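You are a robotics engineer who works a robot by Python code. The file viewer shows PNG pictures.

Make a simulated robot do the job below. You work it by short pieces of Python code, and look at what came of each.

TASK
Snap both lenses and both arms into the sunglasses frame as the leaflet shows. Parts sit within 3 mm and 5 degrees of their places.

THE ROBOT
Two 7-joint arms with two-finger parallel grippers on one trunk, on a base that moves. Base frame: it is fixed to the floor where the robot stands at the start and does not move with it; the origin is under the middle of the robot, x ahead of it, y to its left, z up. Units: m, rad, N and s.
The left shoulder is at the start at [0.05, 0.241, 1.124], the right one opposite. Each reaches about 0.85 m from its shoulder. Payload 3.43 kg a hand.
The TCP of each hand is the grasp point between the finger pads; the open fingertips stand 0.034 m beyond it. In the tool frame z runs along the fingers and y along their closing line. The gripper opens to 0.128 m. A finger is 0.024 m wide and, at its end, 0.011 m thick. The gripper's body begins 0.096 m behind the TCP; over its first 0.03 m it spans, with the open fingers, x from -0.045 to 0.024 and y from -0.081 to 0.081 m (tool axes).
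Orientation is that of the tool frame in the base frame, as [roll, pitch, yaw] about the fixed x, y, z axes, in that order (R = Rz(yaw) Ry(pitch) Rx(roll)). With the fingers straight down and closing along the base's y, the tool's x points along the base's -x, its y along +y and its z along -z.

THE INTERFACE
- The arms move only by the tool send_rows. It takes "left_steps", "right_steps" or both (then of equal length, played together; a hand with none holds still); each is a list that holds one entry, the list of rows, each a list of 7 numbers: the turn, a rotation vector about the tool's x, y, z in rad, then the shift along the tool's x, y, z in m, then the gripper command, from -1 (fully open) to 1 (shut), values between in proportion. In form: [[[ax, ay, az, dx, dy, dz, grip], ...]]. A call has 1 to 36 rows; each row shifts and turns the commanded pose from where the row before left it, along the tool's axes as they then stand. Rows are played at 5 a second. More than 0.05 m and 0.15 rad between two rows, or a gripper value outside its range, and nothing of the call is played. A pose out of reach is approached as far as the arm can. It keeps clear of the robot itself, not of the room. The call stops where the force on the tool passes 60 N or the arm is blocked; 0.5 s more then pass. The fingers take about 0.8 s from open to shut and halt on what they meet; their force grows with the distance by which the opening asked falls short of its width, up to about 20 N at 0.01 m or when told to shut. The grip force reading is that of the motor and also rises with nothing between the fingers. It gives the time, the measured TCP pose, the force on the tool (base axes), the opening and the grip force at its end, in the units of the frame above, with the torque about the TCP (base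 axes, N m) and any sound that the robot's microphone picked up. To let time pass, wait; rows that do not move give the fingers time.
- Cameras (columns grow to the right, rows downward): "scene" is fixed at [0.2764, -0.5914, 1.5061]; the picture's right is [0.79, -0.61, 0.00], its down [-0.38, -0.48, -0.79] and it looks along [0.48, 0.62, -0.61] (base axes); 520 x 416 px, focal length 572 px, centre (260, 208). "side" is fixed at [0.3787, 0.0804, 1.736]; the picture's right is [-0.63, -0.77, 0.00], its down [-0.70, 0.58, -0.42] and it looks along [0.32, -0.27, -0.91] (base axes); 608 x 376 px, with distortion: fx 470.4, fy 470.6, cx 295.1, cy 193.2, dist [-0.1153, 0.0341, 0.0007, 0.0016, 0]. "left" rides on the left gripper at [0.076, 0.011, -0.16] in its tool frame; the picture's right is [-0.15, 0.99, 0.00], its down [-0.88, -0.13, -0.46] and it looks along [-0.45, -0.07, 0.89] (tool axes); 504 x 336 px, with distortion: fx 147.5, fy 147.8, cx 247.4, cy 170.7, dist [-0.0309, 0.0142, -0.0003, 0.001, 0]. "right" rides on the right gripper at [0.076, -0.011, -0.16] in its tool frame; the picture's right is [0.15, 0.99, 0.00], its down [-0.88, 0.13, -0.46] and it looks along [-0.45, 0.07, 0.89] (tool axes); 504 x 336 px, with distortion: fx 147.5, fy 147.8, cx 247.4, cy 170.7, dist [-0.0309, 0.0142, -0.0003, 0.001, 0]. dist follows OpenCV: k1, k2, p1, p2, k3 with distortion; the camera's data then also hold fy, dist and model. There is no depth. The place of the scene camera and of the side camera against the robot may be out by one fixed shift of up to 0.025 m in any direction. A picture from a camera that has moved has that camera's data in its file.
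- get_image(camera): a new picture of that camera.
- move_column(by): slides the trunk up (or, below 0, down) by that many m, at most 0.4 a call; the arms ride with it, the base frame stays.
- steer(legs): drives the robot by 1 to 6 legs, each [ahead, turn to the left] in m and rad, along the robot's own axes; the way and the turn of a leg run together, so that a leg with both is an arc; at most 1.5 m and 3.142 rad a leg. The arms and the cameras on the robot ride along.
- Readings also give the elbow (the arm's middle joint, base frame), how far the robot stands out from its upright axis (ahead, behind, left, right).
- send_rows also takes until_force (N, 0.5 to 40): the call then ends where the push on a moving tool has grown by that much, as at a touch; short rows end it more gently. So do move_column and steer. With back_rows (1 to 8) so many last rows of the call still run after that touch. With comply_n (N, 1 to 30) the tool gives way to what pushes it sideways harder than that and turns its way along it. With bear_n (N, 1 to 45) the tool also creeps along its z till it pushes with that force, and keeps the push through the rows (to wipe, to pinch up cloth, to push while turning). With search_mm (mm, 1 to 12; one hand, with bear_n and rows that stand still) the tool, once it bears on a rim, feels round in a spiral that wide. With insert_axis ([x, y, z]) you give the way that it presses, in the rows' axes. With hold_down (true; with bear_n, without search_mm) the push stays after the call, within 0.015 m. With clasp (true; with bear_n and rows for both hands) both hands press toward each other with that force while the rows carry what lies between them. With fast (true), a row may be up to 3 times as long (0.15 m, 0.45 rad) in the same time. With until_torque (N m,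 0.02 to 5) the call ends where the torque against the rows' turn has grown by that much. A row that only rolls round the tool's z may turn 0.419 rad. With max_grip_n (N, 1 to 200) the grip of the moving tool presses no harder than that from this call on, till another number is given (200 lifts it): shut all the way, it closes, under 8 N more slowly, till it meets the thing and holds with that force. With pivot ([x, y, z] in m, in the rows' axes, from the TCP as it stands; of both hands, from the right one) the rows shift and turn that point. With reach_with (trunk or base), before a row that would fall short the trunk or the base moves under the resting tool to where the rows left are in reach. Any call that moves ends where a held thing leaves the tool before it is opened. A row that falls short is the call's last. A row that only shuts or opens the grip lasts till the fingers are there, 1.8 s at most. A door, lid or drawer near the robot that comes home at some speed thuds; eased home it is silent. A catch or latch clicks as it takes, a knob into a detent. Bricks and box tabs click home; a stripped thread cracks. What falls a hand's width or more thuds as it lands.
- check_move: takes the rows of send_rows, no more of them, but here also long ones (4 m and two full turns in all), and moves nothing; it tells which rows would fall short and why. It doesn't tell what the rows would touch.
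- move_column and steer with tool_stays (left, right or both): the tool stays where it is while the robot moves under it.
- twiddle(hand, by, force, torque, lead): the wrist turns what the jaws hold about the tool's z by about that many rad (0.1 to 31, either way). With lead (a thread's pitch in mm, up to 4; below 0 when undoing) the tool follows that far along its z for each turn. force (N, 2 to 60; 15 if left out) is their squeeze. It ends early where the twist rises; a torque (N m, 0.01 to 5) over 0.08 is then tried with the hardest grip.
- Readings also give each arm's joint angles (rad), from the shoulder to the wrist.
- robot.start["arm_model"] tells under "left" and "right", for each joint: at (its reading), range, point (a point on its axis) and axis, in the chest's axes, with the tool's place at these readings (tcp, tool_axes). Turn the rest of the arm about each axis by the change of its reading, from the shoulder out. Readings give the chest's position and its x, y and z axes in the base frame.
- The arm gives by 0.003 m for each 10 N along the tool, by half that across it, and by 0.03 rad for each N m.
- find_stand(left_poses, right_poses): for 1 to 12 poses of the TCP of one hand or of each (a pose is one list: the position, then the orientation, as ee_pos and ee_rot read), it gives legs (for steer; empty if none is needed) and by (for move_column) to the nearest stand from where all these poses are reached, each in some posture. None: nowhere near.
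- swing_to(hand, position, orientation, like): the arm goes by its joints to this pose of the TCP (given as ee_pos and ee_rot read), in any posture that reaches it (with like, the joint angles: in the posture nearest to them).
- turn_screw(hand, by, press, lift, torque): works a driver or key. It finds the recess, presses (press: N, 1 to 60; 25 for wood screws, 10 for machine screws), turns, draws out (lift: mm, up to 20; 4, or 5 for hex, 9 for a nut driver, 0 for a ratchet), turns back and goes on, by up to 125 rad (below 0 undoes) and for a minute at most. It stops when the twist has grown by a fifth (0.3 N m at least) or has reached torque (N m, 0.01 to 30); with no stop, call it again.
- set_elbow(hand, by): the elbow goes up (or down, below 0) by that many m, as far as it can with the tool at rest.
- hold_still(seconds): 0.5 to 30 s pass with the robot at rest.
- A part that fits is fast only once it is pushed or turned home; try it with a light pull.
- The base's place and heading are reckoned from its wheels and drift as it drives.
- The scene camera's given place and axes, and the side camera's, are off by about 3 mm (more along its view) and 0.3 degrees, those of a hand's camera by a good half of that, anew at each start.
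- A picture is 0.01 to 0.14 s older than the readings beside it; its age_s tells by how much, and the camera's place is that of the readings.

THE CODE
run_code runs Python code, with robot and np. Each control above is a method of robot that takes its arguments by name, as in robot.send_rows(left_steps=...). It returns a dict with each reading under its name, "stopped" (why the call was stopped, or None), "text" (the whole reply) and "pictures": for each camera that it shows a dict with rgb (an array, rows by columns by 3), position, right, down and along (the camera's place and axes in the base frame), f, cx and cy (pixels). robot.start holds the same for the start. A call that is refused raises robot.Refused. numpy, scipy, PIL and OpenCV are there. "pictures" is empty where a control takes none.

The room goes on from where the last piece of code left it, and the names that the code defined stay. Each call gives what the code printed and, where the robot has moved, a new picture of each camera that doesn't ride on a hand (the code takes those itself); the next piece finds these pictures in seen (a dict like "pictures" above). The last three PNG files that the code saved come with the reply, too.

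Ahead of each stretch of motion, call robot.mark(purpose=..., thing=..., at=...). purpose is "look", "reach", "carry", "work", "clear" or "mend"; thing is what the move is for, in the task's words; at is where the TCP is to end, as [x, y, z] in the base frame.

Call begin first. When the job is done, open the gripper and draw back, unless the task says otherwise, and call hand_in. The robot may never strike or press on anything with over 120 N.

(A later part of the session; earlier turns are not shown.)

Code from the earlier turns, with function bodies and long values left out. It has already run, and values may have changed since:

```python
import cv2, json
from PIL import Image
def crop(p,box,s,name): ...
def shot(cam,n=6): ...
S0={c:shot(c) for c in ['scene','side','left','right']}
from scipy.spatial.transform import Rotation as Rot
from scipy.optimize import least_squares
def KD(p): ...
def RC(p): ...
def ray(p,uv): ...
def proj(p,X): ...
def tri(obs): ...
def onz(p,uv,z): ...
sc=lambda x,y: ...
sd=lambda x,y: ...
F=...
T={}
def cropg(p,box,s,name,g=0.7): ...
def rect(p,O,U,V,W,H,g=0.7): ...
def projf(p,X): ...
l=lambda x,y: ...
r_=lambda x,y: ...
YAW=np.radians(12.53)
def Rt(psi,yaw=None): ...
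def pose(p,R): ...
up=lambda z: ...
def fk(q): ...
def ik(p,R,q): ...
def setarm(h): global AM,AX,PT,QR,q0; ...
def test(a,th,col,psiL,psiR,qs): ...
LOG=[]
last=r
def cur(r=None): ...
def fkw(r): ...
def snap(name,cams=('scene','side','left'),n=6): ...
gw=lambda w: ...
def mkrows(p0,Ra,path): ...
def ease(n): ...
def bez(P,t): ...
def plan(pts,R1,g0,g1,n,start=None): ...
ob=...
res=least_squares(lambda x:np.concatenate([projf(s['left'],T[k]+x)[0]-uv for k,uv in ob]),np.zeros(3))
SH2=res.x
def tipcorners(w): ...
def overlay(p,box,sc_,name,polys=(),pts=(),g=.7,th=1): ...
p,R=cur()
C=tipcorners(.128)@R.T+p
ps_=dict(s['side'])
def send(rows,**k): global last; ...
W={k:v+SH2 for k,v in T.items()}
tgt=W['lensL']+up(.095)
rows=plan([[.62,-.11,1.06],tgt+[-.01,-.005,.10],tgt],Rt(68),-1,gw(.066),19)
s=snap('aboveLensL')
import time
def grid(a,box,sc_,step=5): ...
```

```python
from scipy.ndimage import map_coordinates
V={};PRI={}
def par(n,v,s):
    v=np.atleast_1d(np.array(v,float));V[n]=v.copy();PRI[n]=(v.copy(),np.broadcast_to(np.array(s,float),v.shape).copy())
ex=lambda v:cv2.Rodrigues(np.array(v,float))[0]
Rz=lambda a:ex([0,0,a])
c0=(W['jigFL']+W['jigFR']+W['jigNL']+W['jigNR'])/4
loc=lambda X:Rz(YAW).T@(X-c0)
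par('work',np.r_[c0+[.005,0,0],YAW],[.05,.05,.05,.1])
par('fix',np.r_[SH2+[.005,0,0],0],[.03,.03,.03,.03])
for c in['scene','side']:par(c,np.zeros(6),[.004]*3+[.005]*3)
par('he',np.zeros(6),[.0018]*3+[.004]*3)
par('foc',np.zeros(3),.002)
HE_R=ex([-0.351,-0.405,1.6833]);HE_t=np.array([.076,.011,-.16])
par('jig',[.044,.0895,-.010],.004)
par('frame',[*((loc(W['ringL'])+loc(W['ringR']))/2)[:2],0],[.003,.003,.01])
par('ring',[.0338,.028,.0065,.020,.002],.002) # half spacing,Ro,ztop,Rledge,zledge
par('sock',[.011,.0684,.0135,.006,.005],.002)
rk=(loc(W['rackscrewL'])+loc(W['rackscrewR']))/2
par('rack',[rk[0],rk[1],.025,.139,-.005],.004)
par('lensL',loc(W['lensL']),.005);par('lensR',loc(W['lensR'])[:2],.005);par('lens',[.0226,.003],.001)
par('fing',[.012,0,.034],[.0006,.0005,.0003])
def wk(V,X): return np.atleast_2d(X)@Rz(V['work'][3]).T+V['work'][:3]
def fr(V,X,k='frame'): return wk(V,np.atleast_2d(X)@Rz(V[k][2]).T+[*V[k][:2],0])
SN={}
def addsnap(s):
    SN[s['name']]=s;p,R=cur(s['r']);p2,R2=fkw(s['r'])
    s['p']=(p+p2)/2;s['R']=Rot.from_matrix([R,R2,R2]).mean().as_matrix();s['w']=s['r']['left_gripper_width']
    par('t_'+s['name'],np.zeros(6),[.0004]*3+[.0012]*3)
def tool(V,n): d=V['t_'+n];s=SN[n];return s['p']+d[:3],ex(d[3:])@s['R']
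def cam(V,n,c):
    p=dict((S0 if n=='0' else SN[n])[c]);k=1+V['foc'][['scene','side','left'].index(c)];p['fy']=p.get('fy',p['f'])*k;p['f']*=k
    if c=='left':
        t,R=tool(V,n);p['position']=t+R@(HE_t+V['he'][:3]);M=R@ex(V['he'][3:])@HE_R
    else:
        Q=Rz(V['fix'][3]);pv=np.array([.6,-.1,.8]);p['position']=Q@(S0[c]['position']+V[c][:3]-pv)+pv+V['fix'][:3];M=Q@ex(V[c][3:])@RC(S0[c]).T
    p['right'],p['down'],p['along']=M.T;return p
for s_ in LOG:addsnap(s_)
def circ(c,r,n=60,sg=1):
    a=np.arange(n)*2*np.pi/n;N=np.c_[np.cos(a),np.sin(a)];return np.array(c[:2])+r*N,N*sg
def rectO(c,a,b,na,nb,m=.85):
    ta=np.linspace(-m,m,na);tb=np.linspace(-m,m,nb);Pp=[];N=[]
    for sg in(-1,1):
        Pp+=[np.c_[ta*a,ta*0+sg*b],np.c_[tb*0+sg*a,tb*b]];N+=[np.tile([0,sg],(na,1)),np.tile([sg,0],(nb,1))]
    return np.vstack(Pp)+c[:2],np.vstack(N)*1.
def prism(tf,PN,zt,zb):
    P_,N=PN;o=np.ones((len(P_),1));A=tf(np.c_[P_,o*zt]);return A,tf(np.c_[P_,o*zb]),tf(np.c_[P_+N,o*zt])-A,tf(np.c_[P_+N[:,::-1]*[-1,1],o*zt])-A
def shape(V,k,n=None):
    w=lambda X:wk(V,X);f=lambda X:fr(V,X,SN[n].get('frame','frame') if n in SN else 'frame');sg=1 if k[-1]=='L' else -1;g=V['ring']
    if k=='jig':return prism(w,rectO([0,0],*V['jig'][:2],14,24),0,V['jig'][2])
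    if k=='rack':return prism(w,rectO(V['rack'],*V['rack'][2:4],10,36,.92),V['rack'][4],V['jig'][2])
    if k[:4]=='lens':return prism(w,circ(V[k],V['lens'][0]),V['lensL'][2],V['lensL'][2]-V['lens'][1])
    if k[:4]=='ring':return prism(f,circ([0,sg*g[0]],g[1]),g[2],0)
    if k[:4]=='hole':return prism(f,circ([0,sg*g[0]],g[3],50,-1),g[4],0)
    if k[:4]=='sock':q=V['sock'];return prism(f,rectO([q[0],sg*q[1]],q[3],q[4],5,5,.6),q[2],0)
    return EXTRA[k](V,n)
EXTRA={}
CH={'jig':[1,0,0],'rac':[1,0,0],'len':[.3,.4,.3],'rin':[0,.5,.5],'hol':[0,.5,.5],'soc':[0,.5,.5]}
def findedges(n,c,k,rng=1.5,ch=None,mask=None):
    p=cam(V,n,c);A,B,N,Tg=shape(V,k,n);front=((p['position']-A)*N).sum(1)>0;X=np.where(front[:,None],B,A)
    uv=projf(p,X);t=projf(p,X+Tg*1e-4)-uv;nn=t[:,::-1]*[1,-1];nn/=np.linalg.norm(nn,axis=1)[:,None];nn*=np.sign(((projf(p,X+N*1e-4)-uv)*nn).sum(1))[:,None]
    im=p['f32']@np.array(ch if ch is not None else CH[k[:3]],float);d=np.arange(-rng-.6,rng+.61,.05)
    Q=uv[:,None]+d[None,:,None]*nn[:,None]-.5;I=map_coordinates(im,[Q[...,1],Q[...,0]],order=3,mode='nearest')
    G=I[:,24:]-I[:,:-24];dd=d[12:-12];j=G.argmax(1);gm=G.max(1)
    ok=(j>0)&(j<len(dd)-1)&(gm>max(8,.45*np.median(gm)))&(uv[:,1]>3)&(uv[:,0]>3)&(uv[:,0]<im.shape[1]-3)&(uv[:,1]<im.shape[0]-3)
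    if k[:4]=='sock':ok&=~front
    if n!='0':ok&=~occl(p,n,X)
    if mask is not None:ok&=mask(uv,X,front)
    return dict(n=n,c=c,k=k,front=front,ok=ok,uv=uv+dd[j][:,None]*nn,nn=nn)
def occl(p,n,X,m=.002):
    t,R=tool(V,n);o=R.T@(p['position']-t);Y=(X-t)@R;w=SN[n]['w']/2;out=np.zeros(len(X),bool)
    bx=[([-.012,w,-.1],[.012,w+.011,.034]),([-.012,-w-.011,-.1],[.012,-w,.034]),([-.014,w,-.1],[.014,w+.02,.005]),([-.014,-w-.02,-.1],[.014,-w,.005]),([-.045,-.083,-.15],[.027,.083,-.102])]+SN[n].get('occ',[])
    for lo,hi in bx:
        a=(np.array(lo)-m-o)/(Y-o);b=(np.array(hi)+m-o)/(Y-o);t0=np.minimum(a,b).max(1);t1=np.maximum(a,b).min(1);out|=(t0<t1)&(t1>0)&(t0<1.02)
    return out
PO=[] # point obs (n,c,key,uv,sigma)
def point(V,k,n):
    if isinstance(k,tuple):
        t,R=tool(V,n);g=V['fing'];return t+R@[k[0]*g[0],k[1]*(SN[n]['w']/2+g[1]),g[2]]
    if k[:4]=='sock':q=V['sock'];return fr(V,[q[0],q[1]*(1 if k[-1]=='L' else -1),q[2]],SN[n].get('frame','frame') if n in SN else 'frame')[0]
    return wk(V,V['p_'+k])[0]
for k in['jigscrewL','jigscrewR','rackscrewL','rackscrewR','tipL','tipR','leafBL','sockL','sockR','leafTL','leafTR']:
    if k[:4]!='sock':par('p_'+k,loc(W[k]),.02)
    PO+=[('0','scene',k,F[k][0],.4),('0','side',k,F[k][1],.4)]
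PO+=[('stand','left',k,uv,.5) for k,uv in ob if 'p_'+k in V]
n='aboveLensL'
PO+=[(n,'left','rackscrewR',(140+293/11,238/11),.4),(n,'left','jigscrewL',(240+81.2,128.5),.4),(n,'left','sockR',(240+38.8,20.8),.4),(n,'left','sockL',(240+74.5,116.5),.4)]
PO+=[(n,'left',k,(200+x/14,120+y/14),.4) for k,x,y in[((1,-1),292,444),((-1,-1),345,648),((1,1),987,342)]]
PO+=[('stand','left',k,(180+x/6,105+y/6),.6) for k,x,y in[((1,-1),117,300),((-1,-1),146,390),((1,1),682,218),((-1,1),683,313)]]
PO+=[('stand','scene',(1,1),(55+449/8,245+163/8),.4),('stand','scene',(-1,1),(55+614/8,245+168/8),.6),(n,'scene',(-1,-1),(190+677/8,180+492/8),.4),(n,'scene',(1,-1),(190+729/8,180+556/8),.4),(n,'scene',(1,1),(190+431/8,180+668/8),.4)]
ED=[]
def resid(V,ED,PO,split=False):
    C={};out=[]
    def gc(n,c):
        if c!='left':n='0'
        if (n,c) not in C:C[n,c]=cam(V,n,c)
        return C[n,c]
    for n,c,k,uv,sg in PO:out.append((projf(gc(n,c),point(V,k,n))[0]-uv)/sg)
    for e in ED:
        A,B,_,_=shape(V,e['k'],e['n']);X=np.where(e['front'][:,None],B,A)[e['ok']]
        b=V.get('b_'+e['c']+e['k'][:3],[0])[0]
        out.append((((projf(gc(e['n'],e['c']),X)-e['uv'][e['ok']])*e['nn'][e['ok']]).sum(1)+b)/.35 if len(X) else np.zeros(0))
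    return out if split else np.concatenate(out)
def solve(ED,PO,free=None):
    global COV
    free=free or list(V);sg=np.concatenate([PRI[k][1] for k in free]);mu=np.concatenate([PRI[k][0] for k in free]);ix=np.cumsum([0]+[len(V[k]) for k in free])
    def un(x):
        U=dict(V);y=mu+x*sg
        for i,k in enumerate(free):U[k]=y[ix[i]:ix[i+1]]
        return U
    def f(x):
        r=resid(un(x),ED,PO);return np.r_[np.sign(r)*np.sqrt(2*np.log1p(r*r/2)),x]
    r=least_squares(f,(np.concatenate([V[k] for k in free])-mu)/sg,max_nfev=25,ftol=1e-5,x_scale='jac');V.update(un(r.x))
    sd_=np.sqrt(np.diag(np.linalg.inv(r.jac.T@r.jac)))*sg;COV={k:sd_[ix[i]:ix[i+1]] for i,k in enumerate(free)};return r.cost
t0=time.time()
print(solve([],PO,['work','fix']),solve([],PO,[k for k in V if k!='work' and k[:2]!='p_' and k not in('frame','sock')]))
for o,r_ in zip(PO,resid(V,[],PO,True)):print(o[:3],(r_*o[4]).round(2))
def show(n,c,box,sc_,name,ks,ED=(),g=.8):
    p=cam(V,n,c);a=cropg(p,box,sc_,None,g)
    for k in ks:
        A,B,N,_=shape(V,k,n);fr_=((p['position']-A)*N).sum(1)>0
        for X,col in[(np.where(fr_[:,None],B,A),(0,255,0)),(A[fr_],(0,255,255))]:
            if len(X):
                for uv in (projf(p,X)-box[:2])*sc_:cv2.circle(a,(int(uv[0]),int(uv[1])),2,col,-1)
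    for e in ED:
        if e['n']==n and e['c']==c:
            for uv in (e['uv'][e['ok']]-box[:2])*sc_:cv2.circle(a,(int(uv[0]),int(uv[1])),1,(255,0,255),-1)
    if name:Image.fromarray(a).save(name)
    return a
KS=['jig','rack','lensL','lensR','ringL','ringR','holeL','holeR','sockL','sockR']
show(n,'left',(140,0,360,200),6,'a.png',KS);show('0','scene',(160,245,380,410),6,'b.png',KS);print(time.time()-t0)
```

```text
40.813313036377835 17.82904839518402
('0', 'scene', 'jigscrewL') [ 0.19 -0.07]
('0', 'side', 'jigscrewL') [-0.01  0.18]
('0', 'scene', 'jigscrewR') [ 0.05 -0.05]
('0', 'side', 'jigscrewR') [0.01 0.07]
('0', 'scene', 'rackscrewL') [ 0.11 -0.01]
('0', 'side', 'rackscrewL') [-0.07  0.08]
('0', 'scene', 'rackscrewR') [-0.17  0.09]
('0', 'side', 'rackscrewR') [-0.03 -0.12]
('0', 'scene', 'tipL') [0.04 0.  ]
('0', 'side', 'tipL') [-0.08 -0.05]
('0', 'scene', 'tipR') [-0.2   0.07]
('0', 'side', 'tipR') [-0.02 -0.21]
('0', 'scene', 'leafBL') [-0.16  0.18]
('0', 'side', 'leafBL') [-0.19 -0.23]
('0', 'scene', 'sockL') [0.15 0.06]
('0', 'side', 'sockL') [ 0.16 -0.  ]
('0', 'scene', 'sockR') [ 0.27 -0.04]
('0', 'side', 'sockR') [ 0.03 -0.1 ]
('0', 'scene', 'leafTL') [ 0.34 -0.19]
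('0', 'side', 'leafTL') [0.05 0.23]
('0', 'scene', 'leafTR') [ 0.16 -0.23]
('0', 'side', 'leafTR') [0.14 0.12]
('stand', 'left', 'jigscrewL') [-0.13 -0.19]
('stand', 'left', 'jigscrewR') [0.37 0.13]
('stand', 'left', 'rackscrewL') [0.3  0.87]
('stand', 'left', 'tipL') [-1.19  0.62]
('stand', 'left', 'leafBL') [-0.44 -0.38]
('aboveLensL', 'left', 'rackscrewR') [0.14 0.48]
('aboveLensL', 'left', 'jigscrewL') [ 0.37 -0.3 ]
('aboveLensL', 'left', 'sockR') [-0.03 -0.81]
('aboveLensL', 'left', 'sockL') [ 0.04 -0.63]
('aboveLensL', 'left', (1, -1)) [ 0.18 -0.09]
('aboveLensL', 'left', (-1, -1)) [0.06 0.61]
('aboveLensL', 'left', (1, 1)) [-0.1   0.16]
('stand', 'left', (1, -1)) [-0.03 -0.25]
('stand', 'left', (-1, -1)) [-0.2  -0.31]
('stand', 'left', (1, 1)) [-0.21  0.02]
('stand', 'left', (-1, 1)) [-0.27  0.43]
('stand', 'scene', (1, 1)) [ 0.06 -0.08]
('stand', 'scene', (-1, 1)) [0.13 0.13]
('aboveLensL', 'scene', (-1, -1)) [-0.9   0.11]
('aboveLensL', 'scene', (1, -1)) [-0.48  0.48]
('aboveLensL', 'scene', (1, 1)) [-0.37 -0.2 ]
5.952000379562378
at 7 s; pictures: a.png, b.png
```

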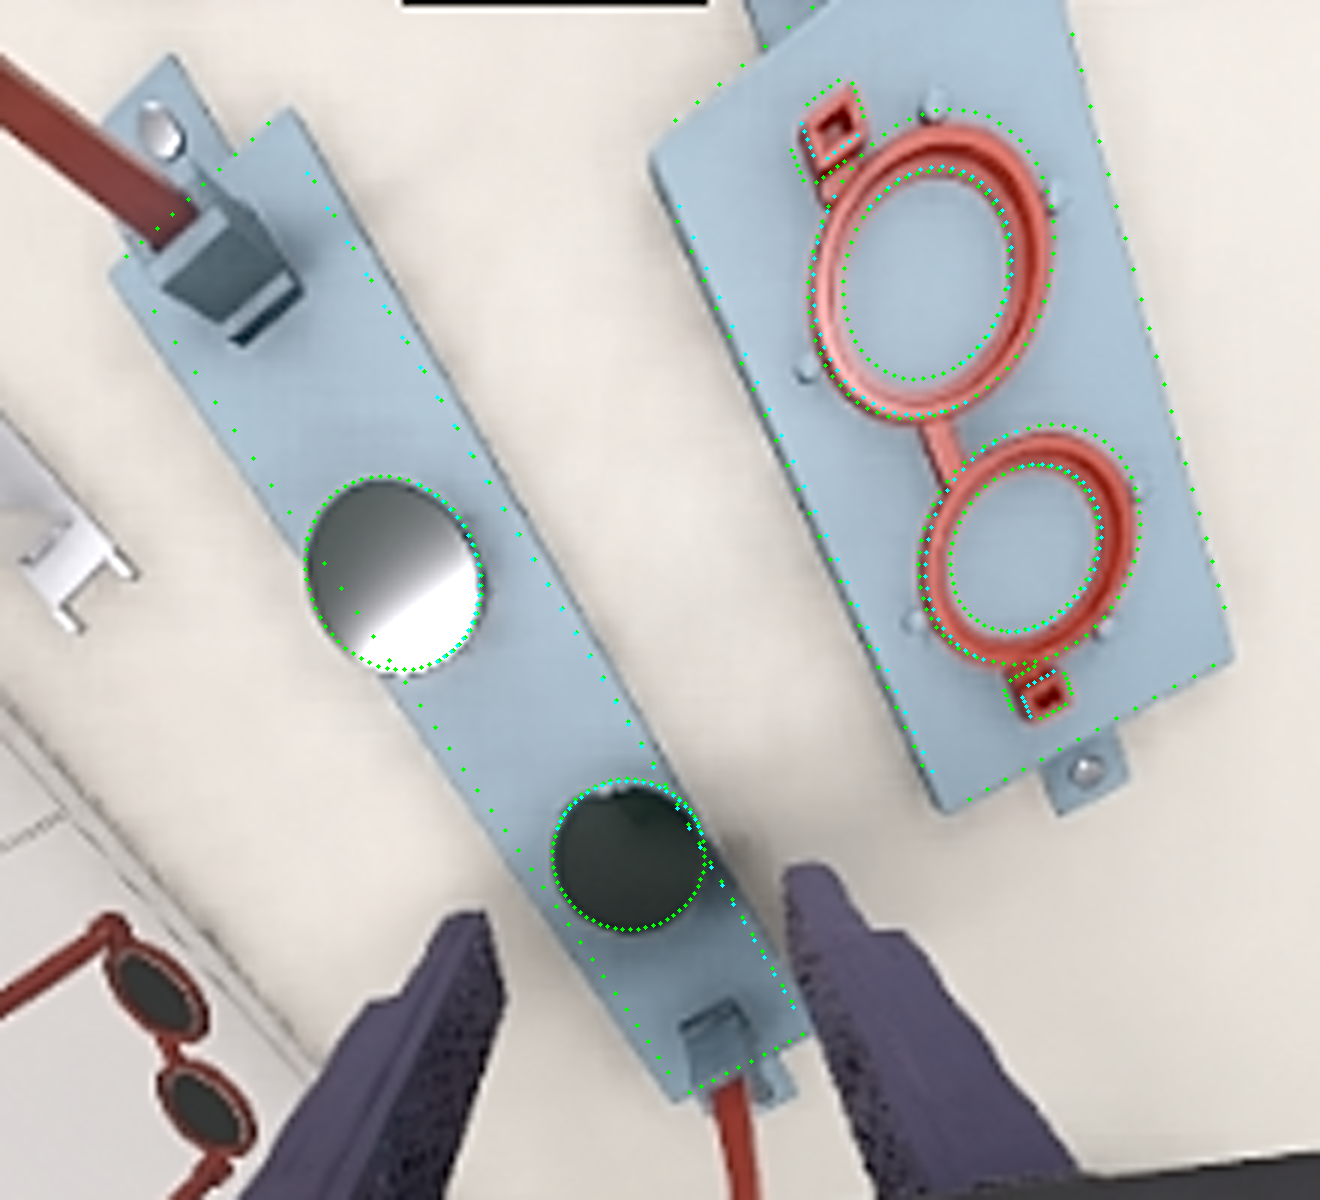

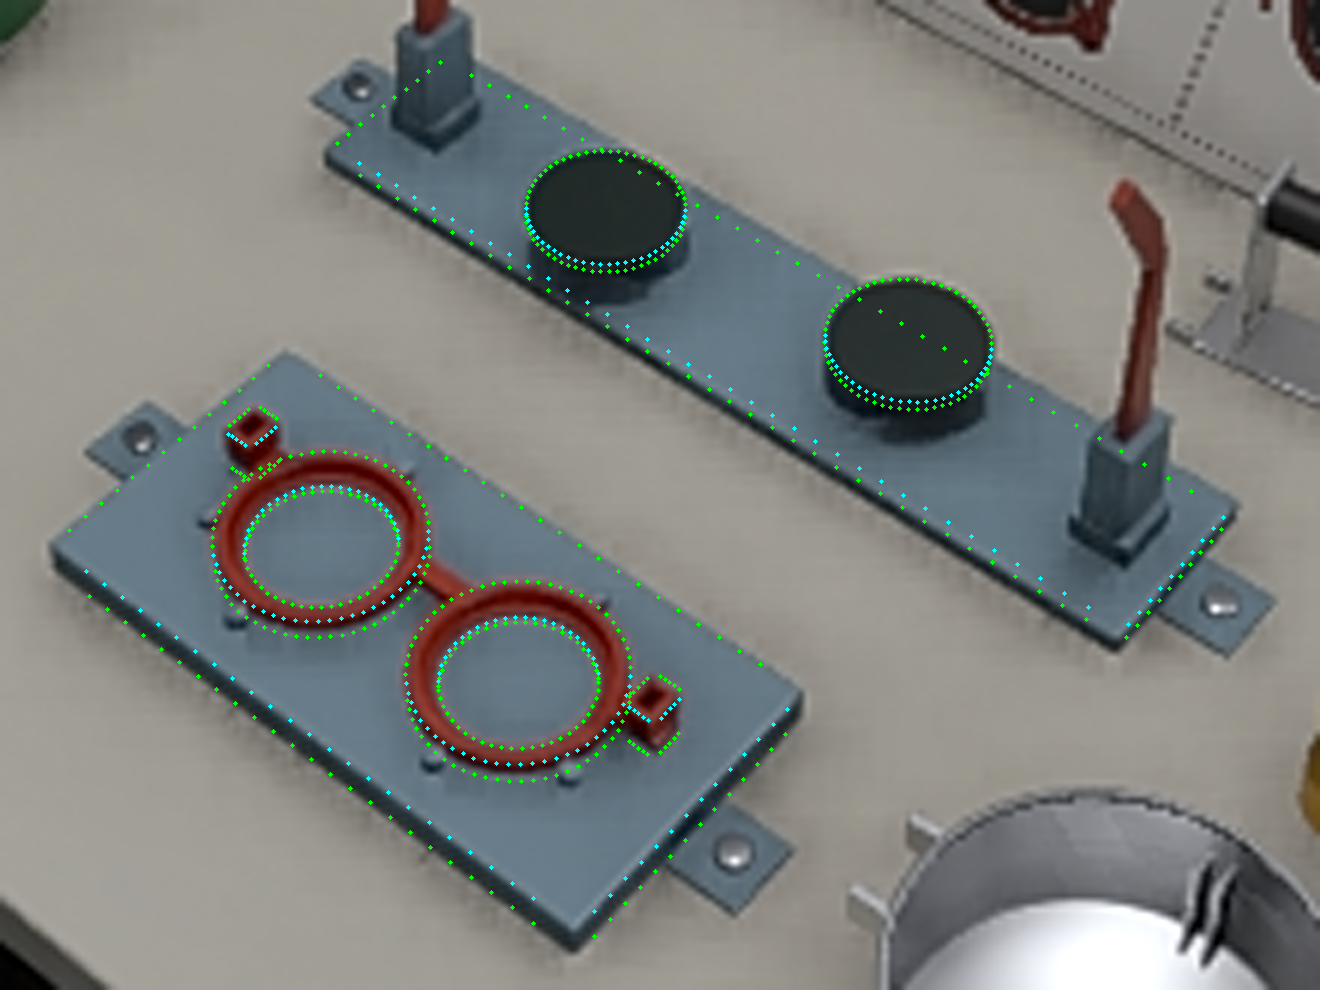

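```python
par('rack',[rk[0],rk[1],.030,.139,-.005],.004)
par('ring',[.0338,.0272,.006,.0205,.002,.001,.0005],.002)
_old=shape
def shape(V,k,n=None):
    if k[:4] in('ring','hole'):
        f=lambda X:fr(V,X,SN[n].get('frame','frame') if n in SN else 'frame');sg=1 if k[-1]=='L' else -1;g=V['ring']
        if k[:4]=='ring':return prism(f,circ([0,sg*g[0]],g[1]),g[2],g[5])
        return prism(f,circ([0,sg*g[0]],g[3],50,-1),g[4],g[6])
    return _old(V,k,n)
for c in['scene','side','left']:
    for k in CH:par('b_'+c+k,0,.15)
views=[('0','scene'),('0','side'),('stand','left'),('aboveLensL','left')]
def lensmask(n,c):
    im=(S0 if n=='0' else SN[n])[c]['f32'].mean(2);mx=cv2.dilate(im,np.ones((5,5)))
    return lambda uv,X,front:(map_coordinates(mx,[uv[:,1]-.5,uv[:,0]-.5],order=1)<235)&(~front if c!='left' else True)
t0=time.time()
for rng in[2,1.2,1]:
    ED=[findedges(n,c,k,rng,mask=lensmask(n,c) if k[:4]=='lens' else None) for n,c in views for k in KS]
    print(solve(ED,PO),time.time()-t0)
for k in V:
    if k[:2] not in('p_',):print(k,V[k],COV[k])
for o,r_ in zip(PO,resid(V,[],PO,True)):
    if o[0]!='0':print(o[:3],(r_*o[4]).round(2))
n='aboveLensL'
show(n,'left',(140,0,360,200),6,'a.png',KS,ED);show('0','scene',(235,260,335,330),13,'b.png',KS,ED);
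```

```text
572.4227672763732 68.95956134796143
322.475740184027 96.92039942741394
213.95011679425477 113.98782348632812
work [ 0.5899 -0.1204  0.7894  0.2263] [0.0004 0.0004 0.0009 0.0024]
fix [ 0.0047  0.0013 -0.0157  0.0109] [0.0033 0.0033 0.0034 0.004 ]
scene [ 0.0009 -0.0012  0.0006  0.0013 -0.0029  0.0001] [0.0032 0.0032 0.0031 0.0014 0.0015 0.0033]
side [-0.0009  0.0012 -0.0008 -0.0042 -0.0025 -0.001 ] [0.0032 0.0032 0.0031 0.0024 0.0027 0.0033]
he [-0.0015  0.0007  0.0019 -0.0003  0.0009 -0.0009] [0.0006 0.0005 0.0007 0.0015 0.0016 0.0022]
foc [-0.0004 -0.0003  0.0005] [0.0019 0.0019 0.0017]
jig [ 0.0453  0.0903 -0.0078] [0.0002 0.0003 0.0006]
frame [ 0.     -0.0001  0.0015] [0.0001 0.0001 0.0011]
ring [0.0335 0.0285 0.0059 0.0204 0.0033 0.0031 0.0011] [0.0001 0.0001 0.0003 0.0001 0.0004 0.0004 0.0003]
sock [0.0103 0.068  0.015  0.0038 0.0026] [0.0001 0.0002 0.0005 0.0002 0.0002]
rack [ 0.1399 -0.0001  0.0303  0.1399 -0.0037] [0.0003 0.0002 0.0002 0.0004 0.0004]
lensL [0.133  0.0487 0.0146] [0.0003 0.0002 0.0005]
lensR [ 0.1467 -0.0471] [0.0004 0.0002]
lens [0.0226 0.0025] [0.0002 0.0008]
fing [0.0117 0.0008 0.0339] [0.0002 0.0002 0.0003]
t_stand [-0.0001  0.     -0.0001 -0.0001  0.0007  0.0004] [0.0004 0.0004 0.0004 0.0011 0.0011 0.001 ]
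t_aboveLensL [ 0.0001 -0.      0.0001  0.0004  0.0003 -0.0002] [0.0004 0.0004 0.0004 0.0011 0.0011 0.001 ]
b_scenejig [-0.0397] [0.095]
b_scenerac [-0.0079] [0.105]
b_scenelen [-0.072] [0.1039]
b_scenerin [-0.2708] [0.0828]
b_scenehol [-0.1971] [0.0874]
b_scenesoc [0.1302] [0.1194]
b_sidejig [0.0851] [0.0761]
b_siderac [0.087] [0.077]
b_sidelen [0.0261] [0.0829]
b_siderin [0.1779] [0.0723]
b_sidehol [-0.1218] [0.0805]
b_sidesoc [0.035] [0.1007]
b_leftjig [-0.026] [0.0738]
b_leftrac [-0.0086] [0.0763]
b_leftlen [0.073] [0.0876]
b_leftrin [-0.1249] [0.0746]
b_lefthol [-0.0962] [0.0836]
b_leftsoc [-0.0035] [0.0912]
('stand', 'left', 'jigscrewL') [ 0.39 -0.13]
('stand', 'left', 'jigscrewR') [0.87 0.04]
('stand', 'left', 'rackscrewL') [0.74 0.93]
('stand', 'left', 'tipL') [-0.43  0.2 ]
('stand', 'left', 'leafBL') [ 0.04 -0.08]
('aboveLensL', 'left', 'rackscrewR') [0.17 0.11]
('aboveLensL', 'left', 'jigscrewL') [0.06 0.11]
('aboveLensL', 'left', 'sockR') [0.43 0.52]
('aboveLensL', 'left', 'sockL') [0.15 0.11]
('aboveLensL', 'left', (1, -1)) [ 0.16 -0.03]
('aboveLensL', 'left', (-1, -1)) [0.02 0.57]
('aboveLensL', 'left', (1, 1)) [-0.09  0.18]
('stand', 'left', (1, -1)) [-0.1  -0.18]
('stand', 'left', (-1, -1)) [-0.3  -0.33]
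('stand', 'left', (1, 1)) [-0.14  0.01]
('stand', 'left', (-1, 1)) [-0.18  0.33]
('stand', 'scene', (1, 1)) [-0.04 -0.07]
('stand', 'scene', (-1, 1)) [0.   0.14]
('aboveLensL', 'scene', (-1, -1)) [-0.52  0.23]
('aboveLensL', 'scene', (1, -1)) [-0.13  0.56]
('aboveLensL', 'scene', (1, 1)) [-0.09 -0.13]
at 7 s; pictures: a.png, b.png
```

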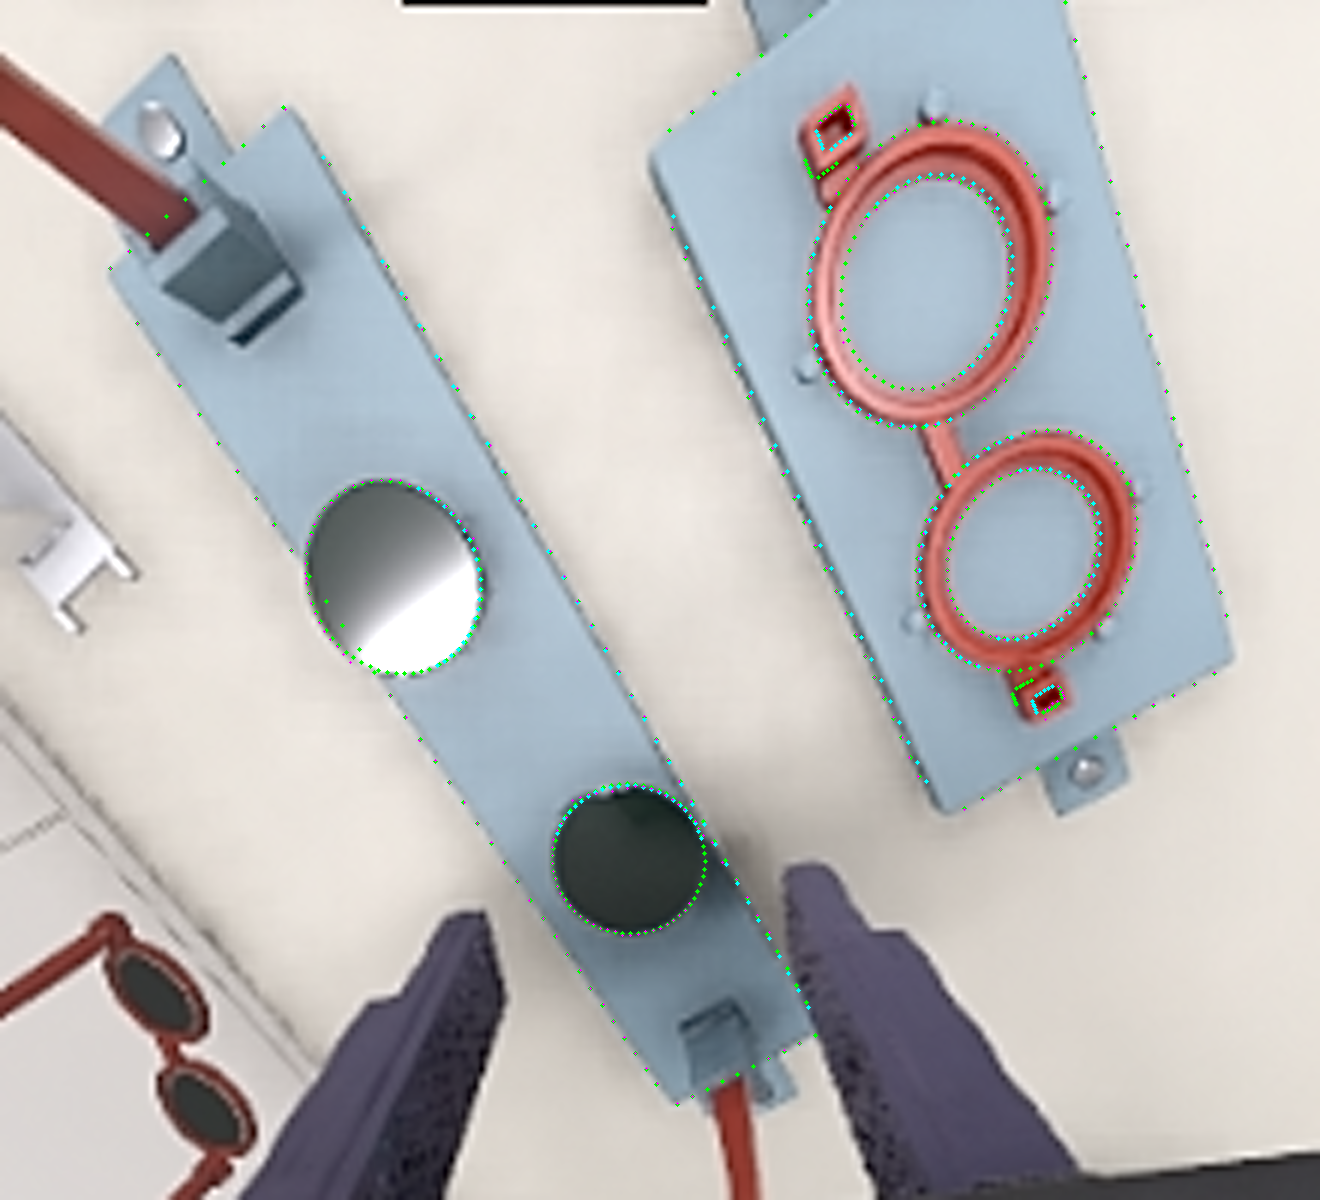

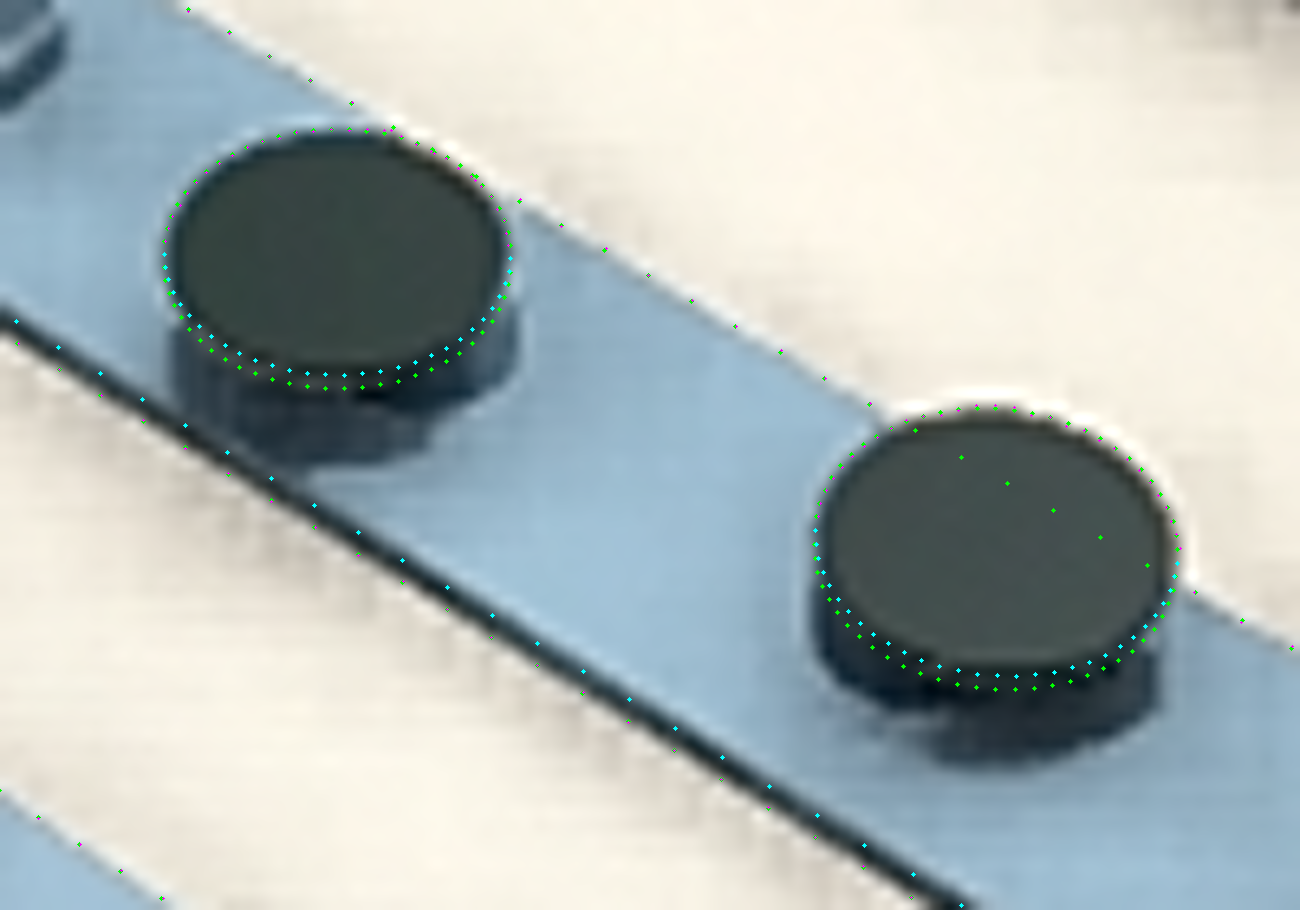

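```python
YAW=V['work'][3]
tgt=wk(V,V['lensL'])[0];tgt[2]=0.8347
robot.mark(purpose='reach',thing='left lens',at=[float(t) for t in tgt])
st=tool(V,'aboveLensL')
rows=plan([tgt+up(.03),tgt],Rt(68),gw(.066),gw(.058),6,start=st)
send(rows);print(tgt,pose(tgt,Rt(68)))
s=snap('atLensL');addsnap(s);n='atLensL'
def locate(n,ks,extra=(),its=(1.5,1)):
    for rng in its:
        E=[findedges(n,'left',k,rng,mask=lensmask(n,'left') if k[:4]=='lens' else None) for k in ks]
        c=solve(E,[],['t_'+n]+list(extra))
    print('cost',c,sum(e['ok'].sum() for e in E),'corr',V['t_'+n],'tool',tool(V,n)[0]);return E
E=locate(n,KS)
def showf(n,c,box,sc_,name,g=.6):
    t,R=tool(V,n);C=tipcorners(SN[n]['w'])@R.T+t
    return overlay(cam(V,n,c),box,sc_,name,[C[:4],C[4:]],g=g)
show(n,'left',(140,0,400,210),5,'a.png',KS,E);showf(n,'scene',(225,255,300,310),16,'b.png');showf(n,'side',(215,205,275,265),16,'c.png');
```

```text
max row 0.001 0.0145
clock: 8.2
left_ee_pos: [0.7079, -0.0412, 0.8358]
left_ee_rot: [3.139, 0.002, -1.736]
left_ft_force: [-0.2, 0.0, -0.1]
left_moment: [0.01, -0.01, 0.0]
left_gripper_width: 0.0584
left_gripper_force: 0.1
left_joint angles: [1.634, 1.204, -1.813, 1.782, -1.587, 1.388, -0.454]
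left_elbow: [0.6044, 0.236, 1.1261]
left joints allow a turn about the tool's z of: [2.443, -3.316]
robot x, y, heading: [0.1329, -0.0483, -0.704]
chest position: [0.1294, -0.0483, 1.1232]
[ 0.7086 -0.043   0.8347] [0.7085827953933393, -0.042997731042936235, 0.8347, -3.141592653589793, 0.0, -1.7284275772538091]
cam in tool [ 0.0765  0.0102 -0.1583] [-0.3491 -0.4024  1.6805] fk-p [ 0.0005 -0.0015 -0.0005]
cost 66.13339753301788 375 corr [ 0.0003 -0.0011 -0.0002  0.0015 -0.0001  0.0011] tool [ 0.7085 -0.0431  0.8353]
at 8 s; pictures: scene, side, a.png, b.png, c.png
```

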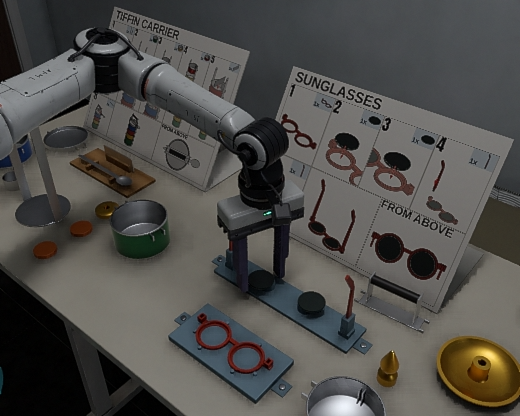

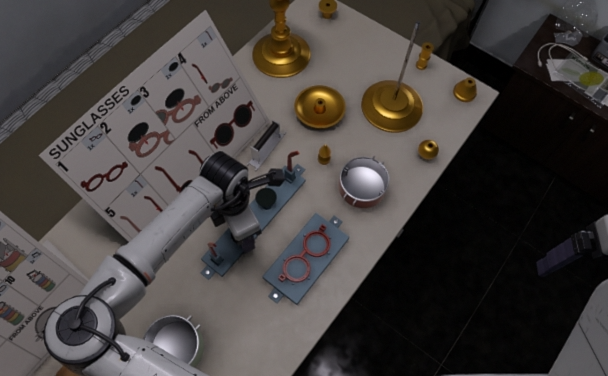

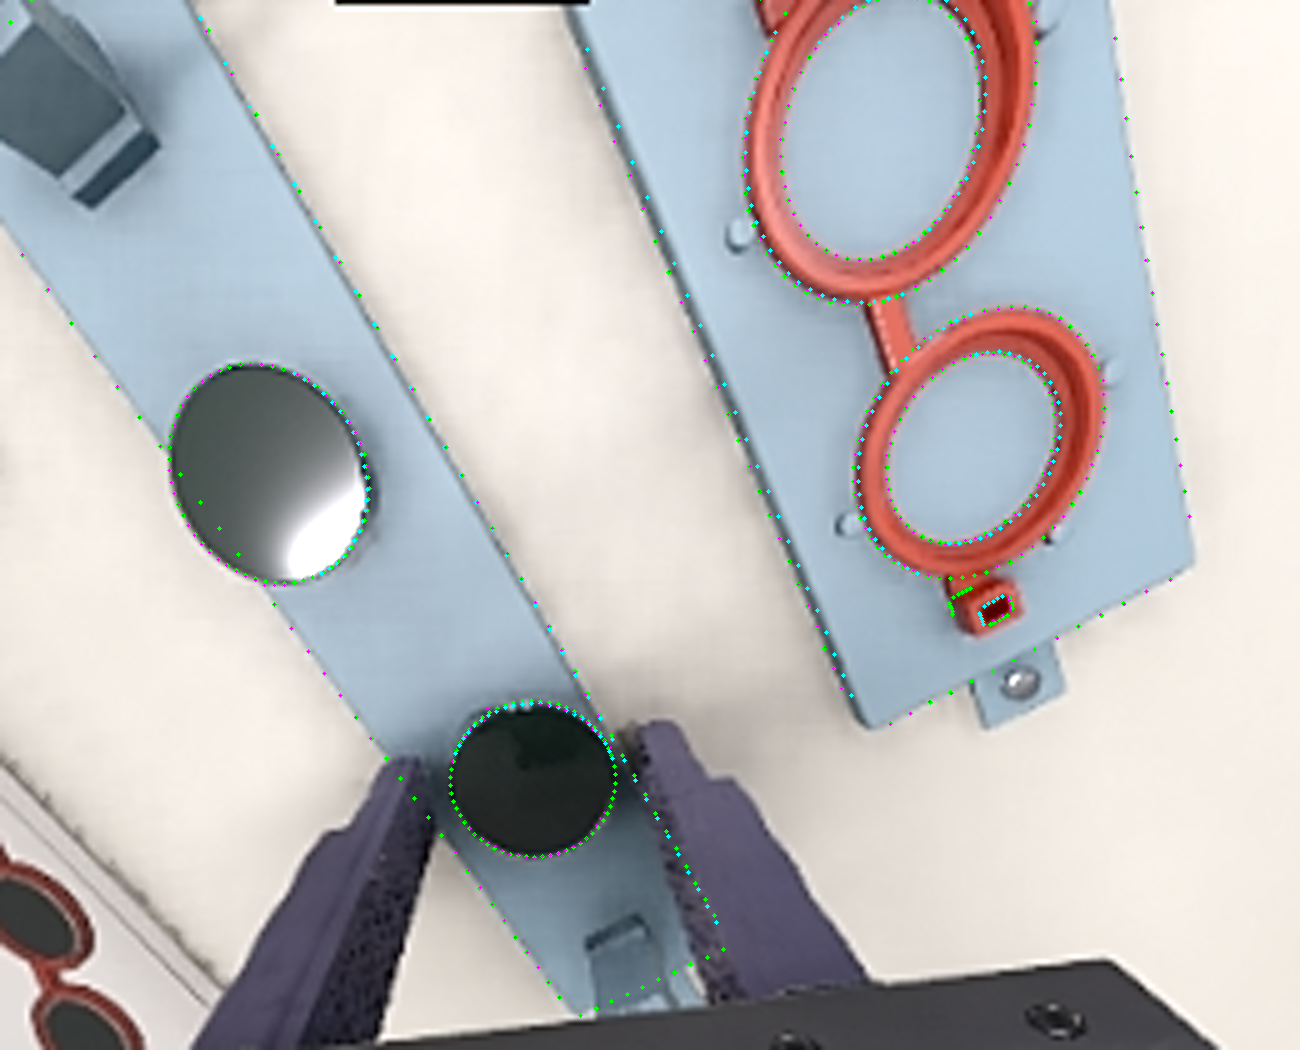

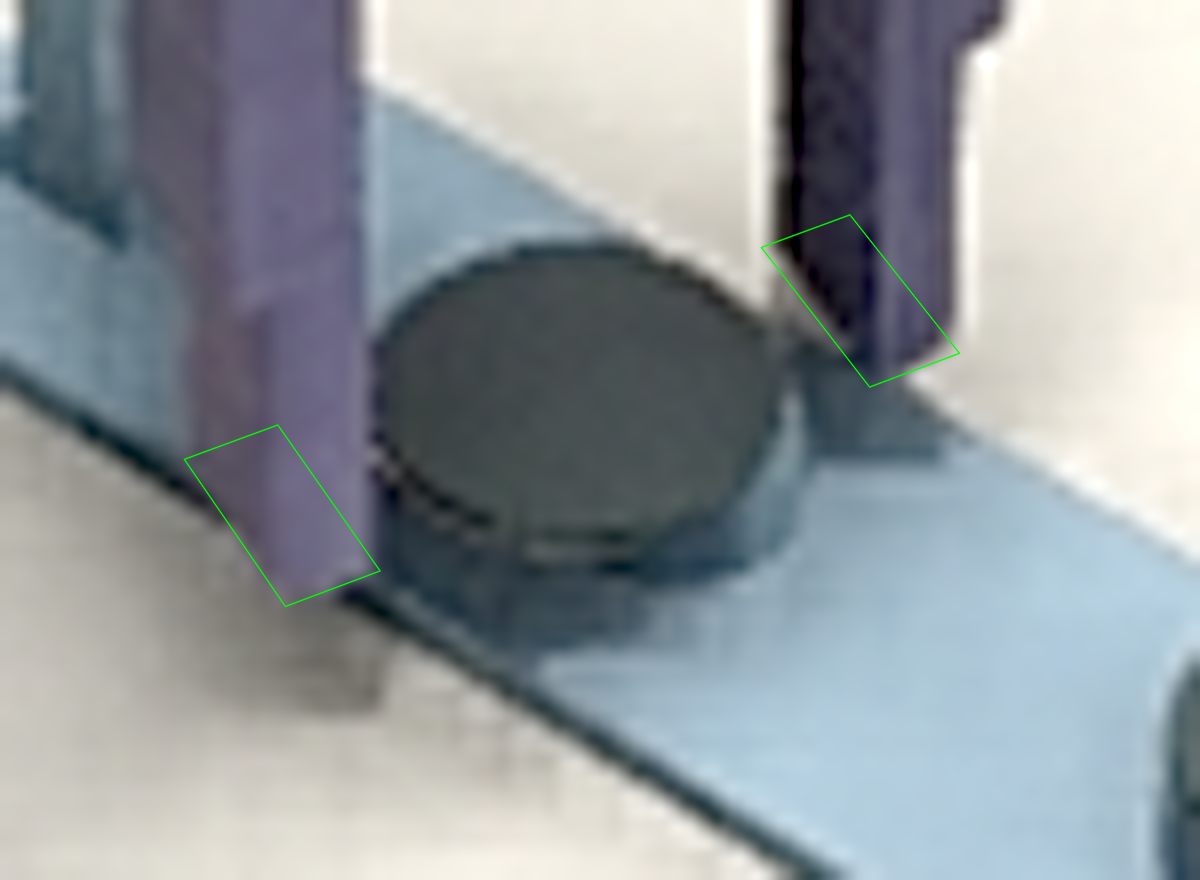

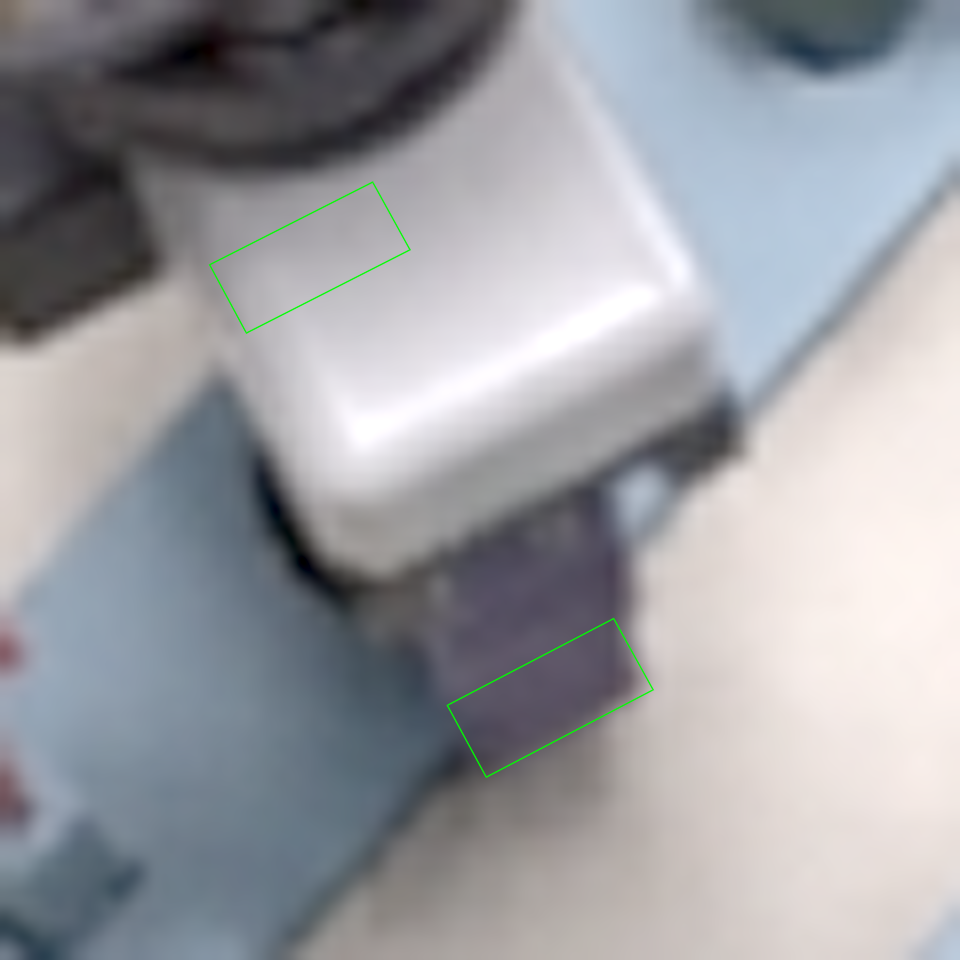

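```python
CHEST=np.array([.1293,-.0482,1.1232]);CR=Rz(-0.7045)
print([np.arctan2(s_['r']['chest axes'][0][1],s_['r']['chest axes'][0][0]) for s_ in LOG])
def fkw(r):
    p,R,_=fk(np.array(r['left_joint angles']));c=CHEST.copy()
    if abs(r['chest position'][2]-c[2])>.0005:c[2]=r['chest position'][2]
    return CR@p+c,CR@R
def addsnap(s):
    SN[s['name']]=s;p,R=cur(s['r']);p2,R2=fkw(s['r'])
    s['p']=.2*p+.8*p2;s['R']=Rot.from_matrix([R,R2,R2,R2]).mean().as_matrix();s['w']=s['r']['left_gripper_width']
    par('t_'+s['name'],np.zeros(6),[.0004]*3+[.0012]*3)
send([[0,0,0,0,0,.001,gw(.058)],[0,0,0,0,0,0,1],[0,0,0,0,0,0,1]],max_grip_n=12)
s=snap('gripLensL');addsnap(s);n=s['name']
E=locate(n,[k for k in KS if k!='lensL'])
show(n,'left',(205,120,290,195),14,'a.png',['lensL'],g=.6);showf(n,'scene',(225,255,300,310),16,'b.png');
```

```text
[np.float64(-0.7050578801498948), np.float64(-0.7054807756954876), np.float64(-0.7054807756954876)]
clock: 9.5
left_ee_pos: [0.7083, -0.0428, 0.8343]
left_ee_rot: [3.141, 0.001, -1.725]
left_ft_force: [0.4, -0.2, -0.5]
left_mean force: [0.53, -0.13, 0.1]
left_moment: [0.04, 0.02, 0.03]
left_gripper_width: 0.045
left_gripper_force: 11.7
left_joint angles: [1.63, 1.204, -1.813, 1.782, -1.588, 1.384, -0.443]
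left_elbow: [0.6044, 0.236, 1.1261]
left joints allow a turn about the tool's z of: [2.443, -3.316]
robot x, y, heading: [0.1329, -0.0483, -0.704]
chest position: [0.1294, -0.0482, 1.1232]
cam in tool [ 0.0753  0.0125 -0.1605] [-0.3484 -0.4073  1.6838] fk-p [-0.0004  0.0007 -0.0005]
cost 48.29182160557232 334 corr [ 0.0007 -0.0008  0.0003  0.0006 -0.0011 -0.0014] tool [ 0.7087 -0.043   0.8342]
at 10 s; pictures: scene, side, a.png, b.png
```

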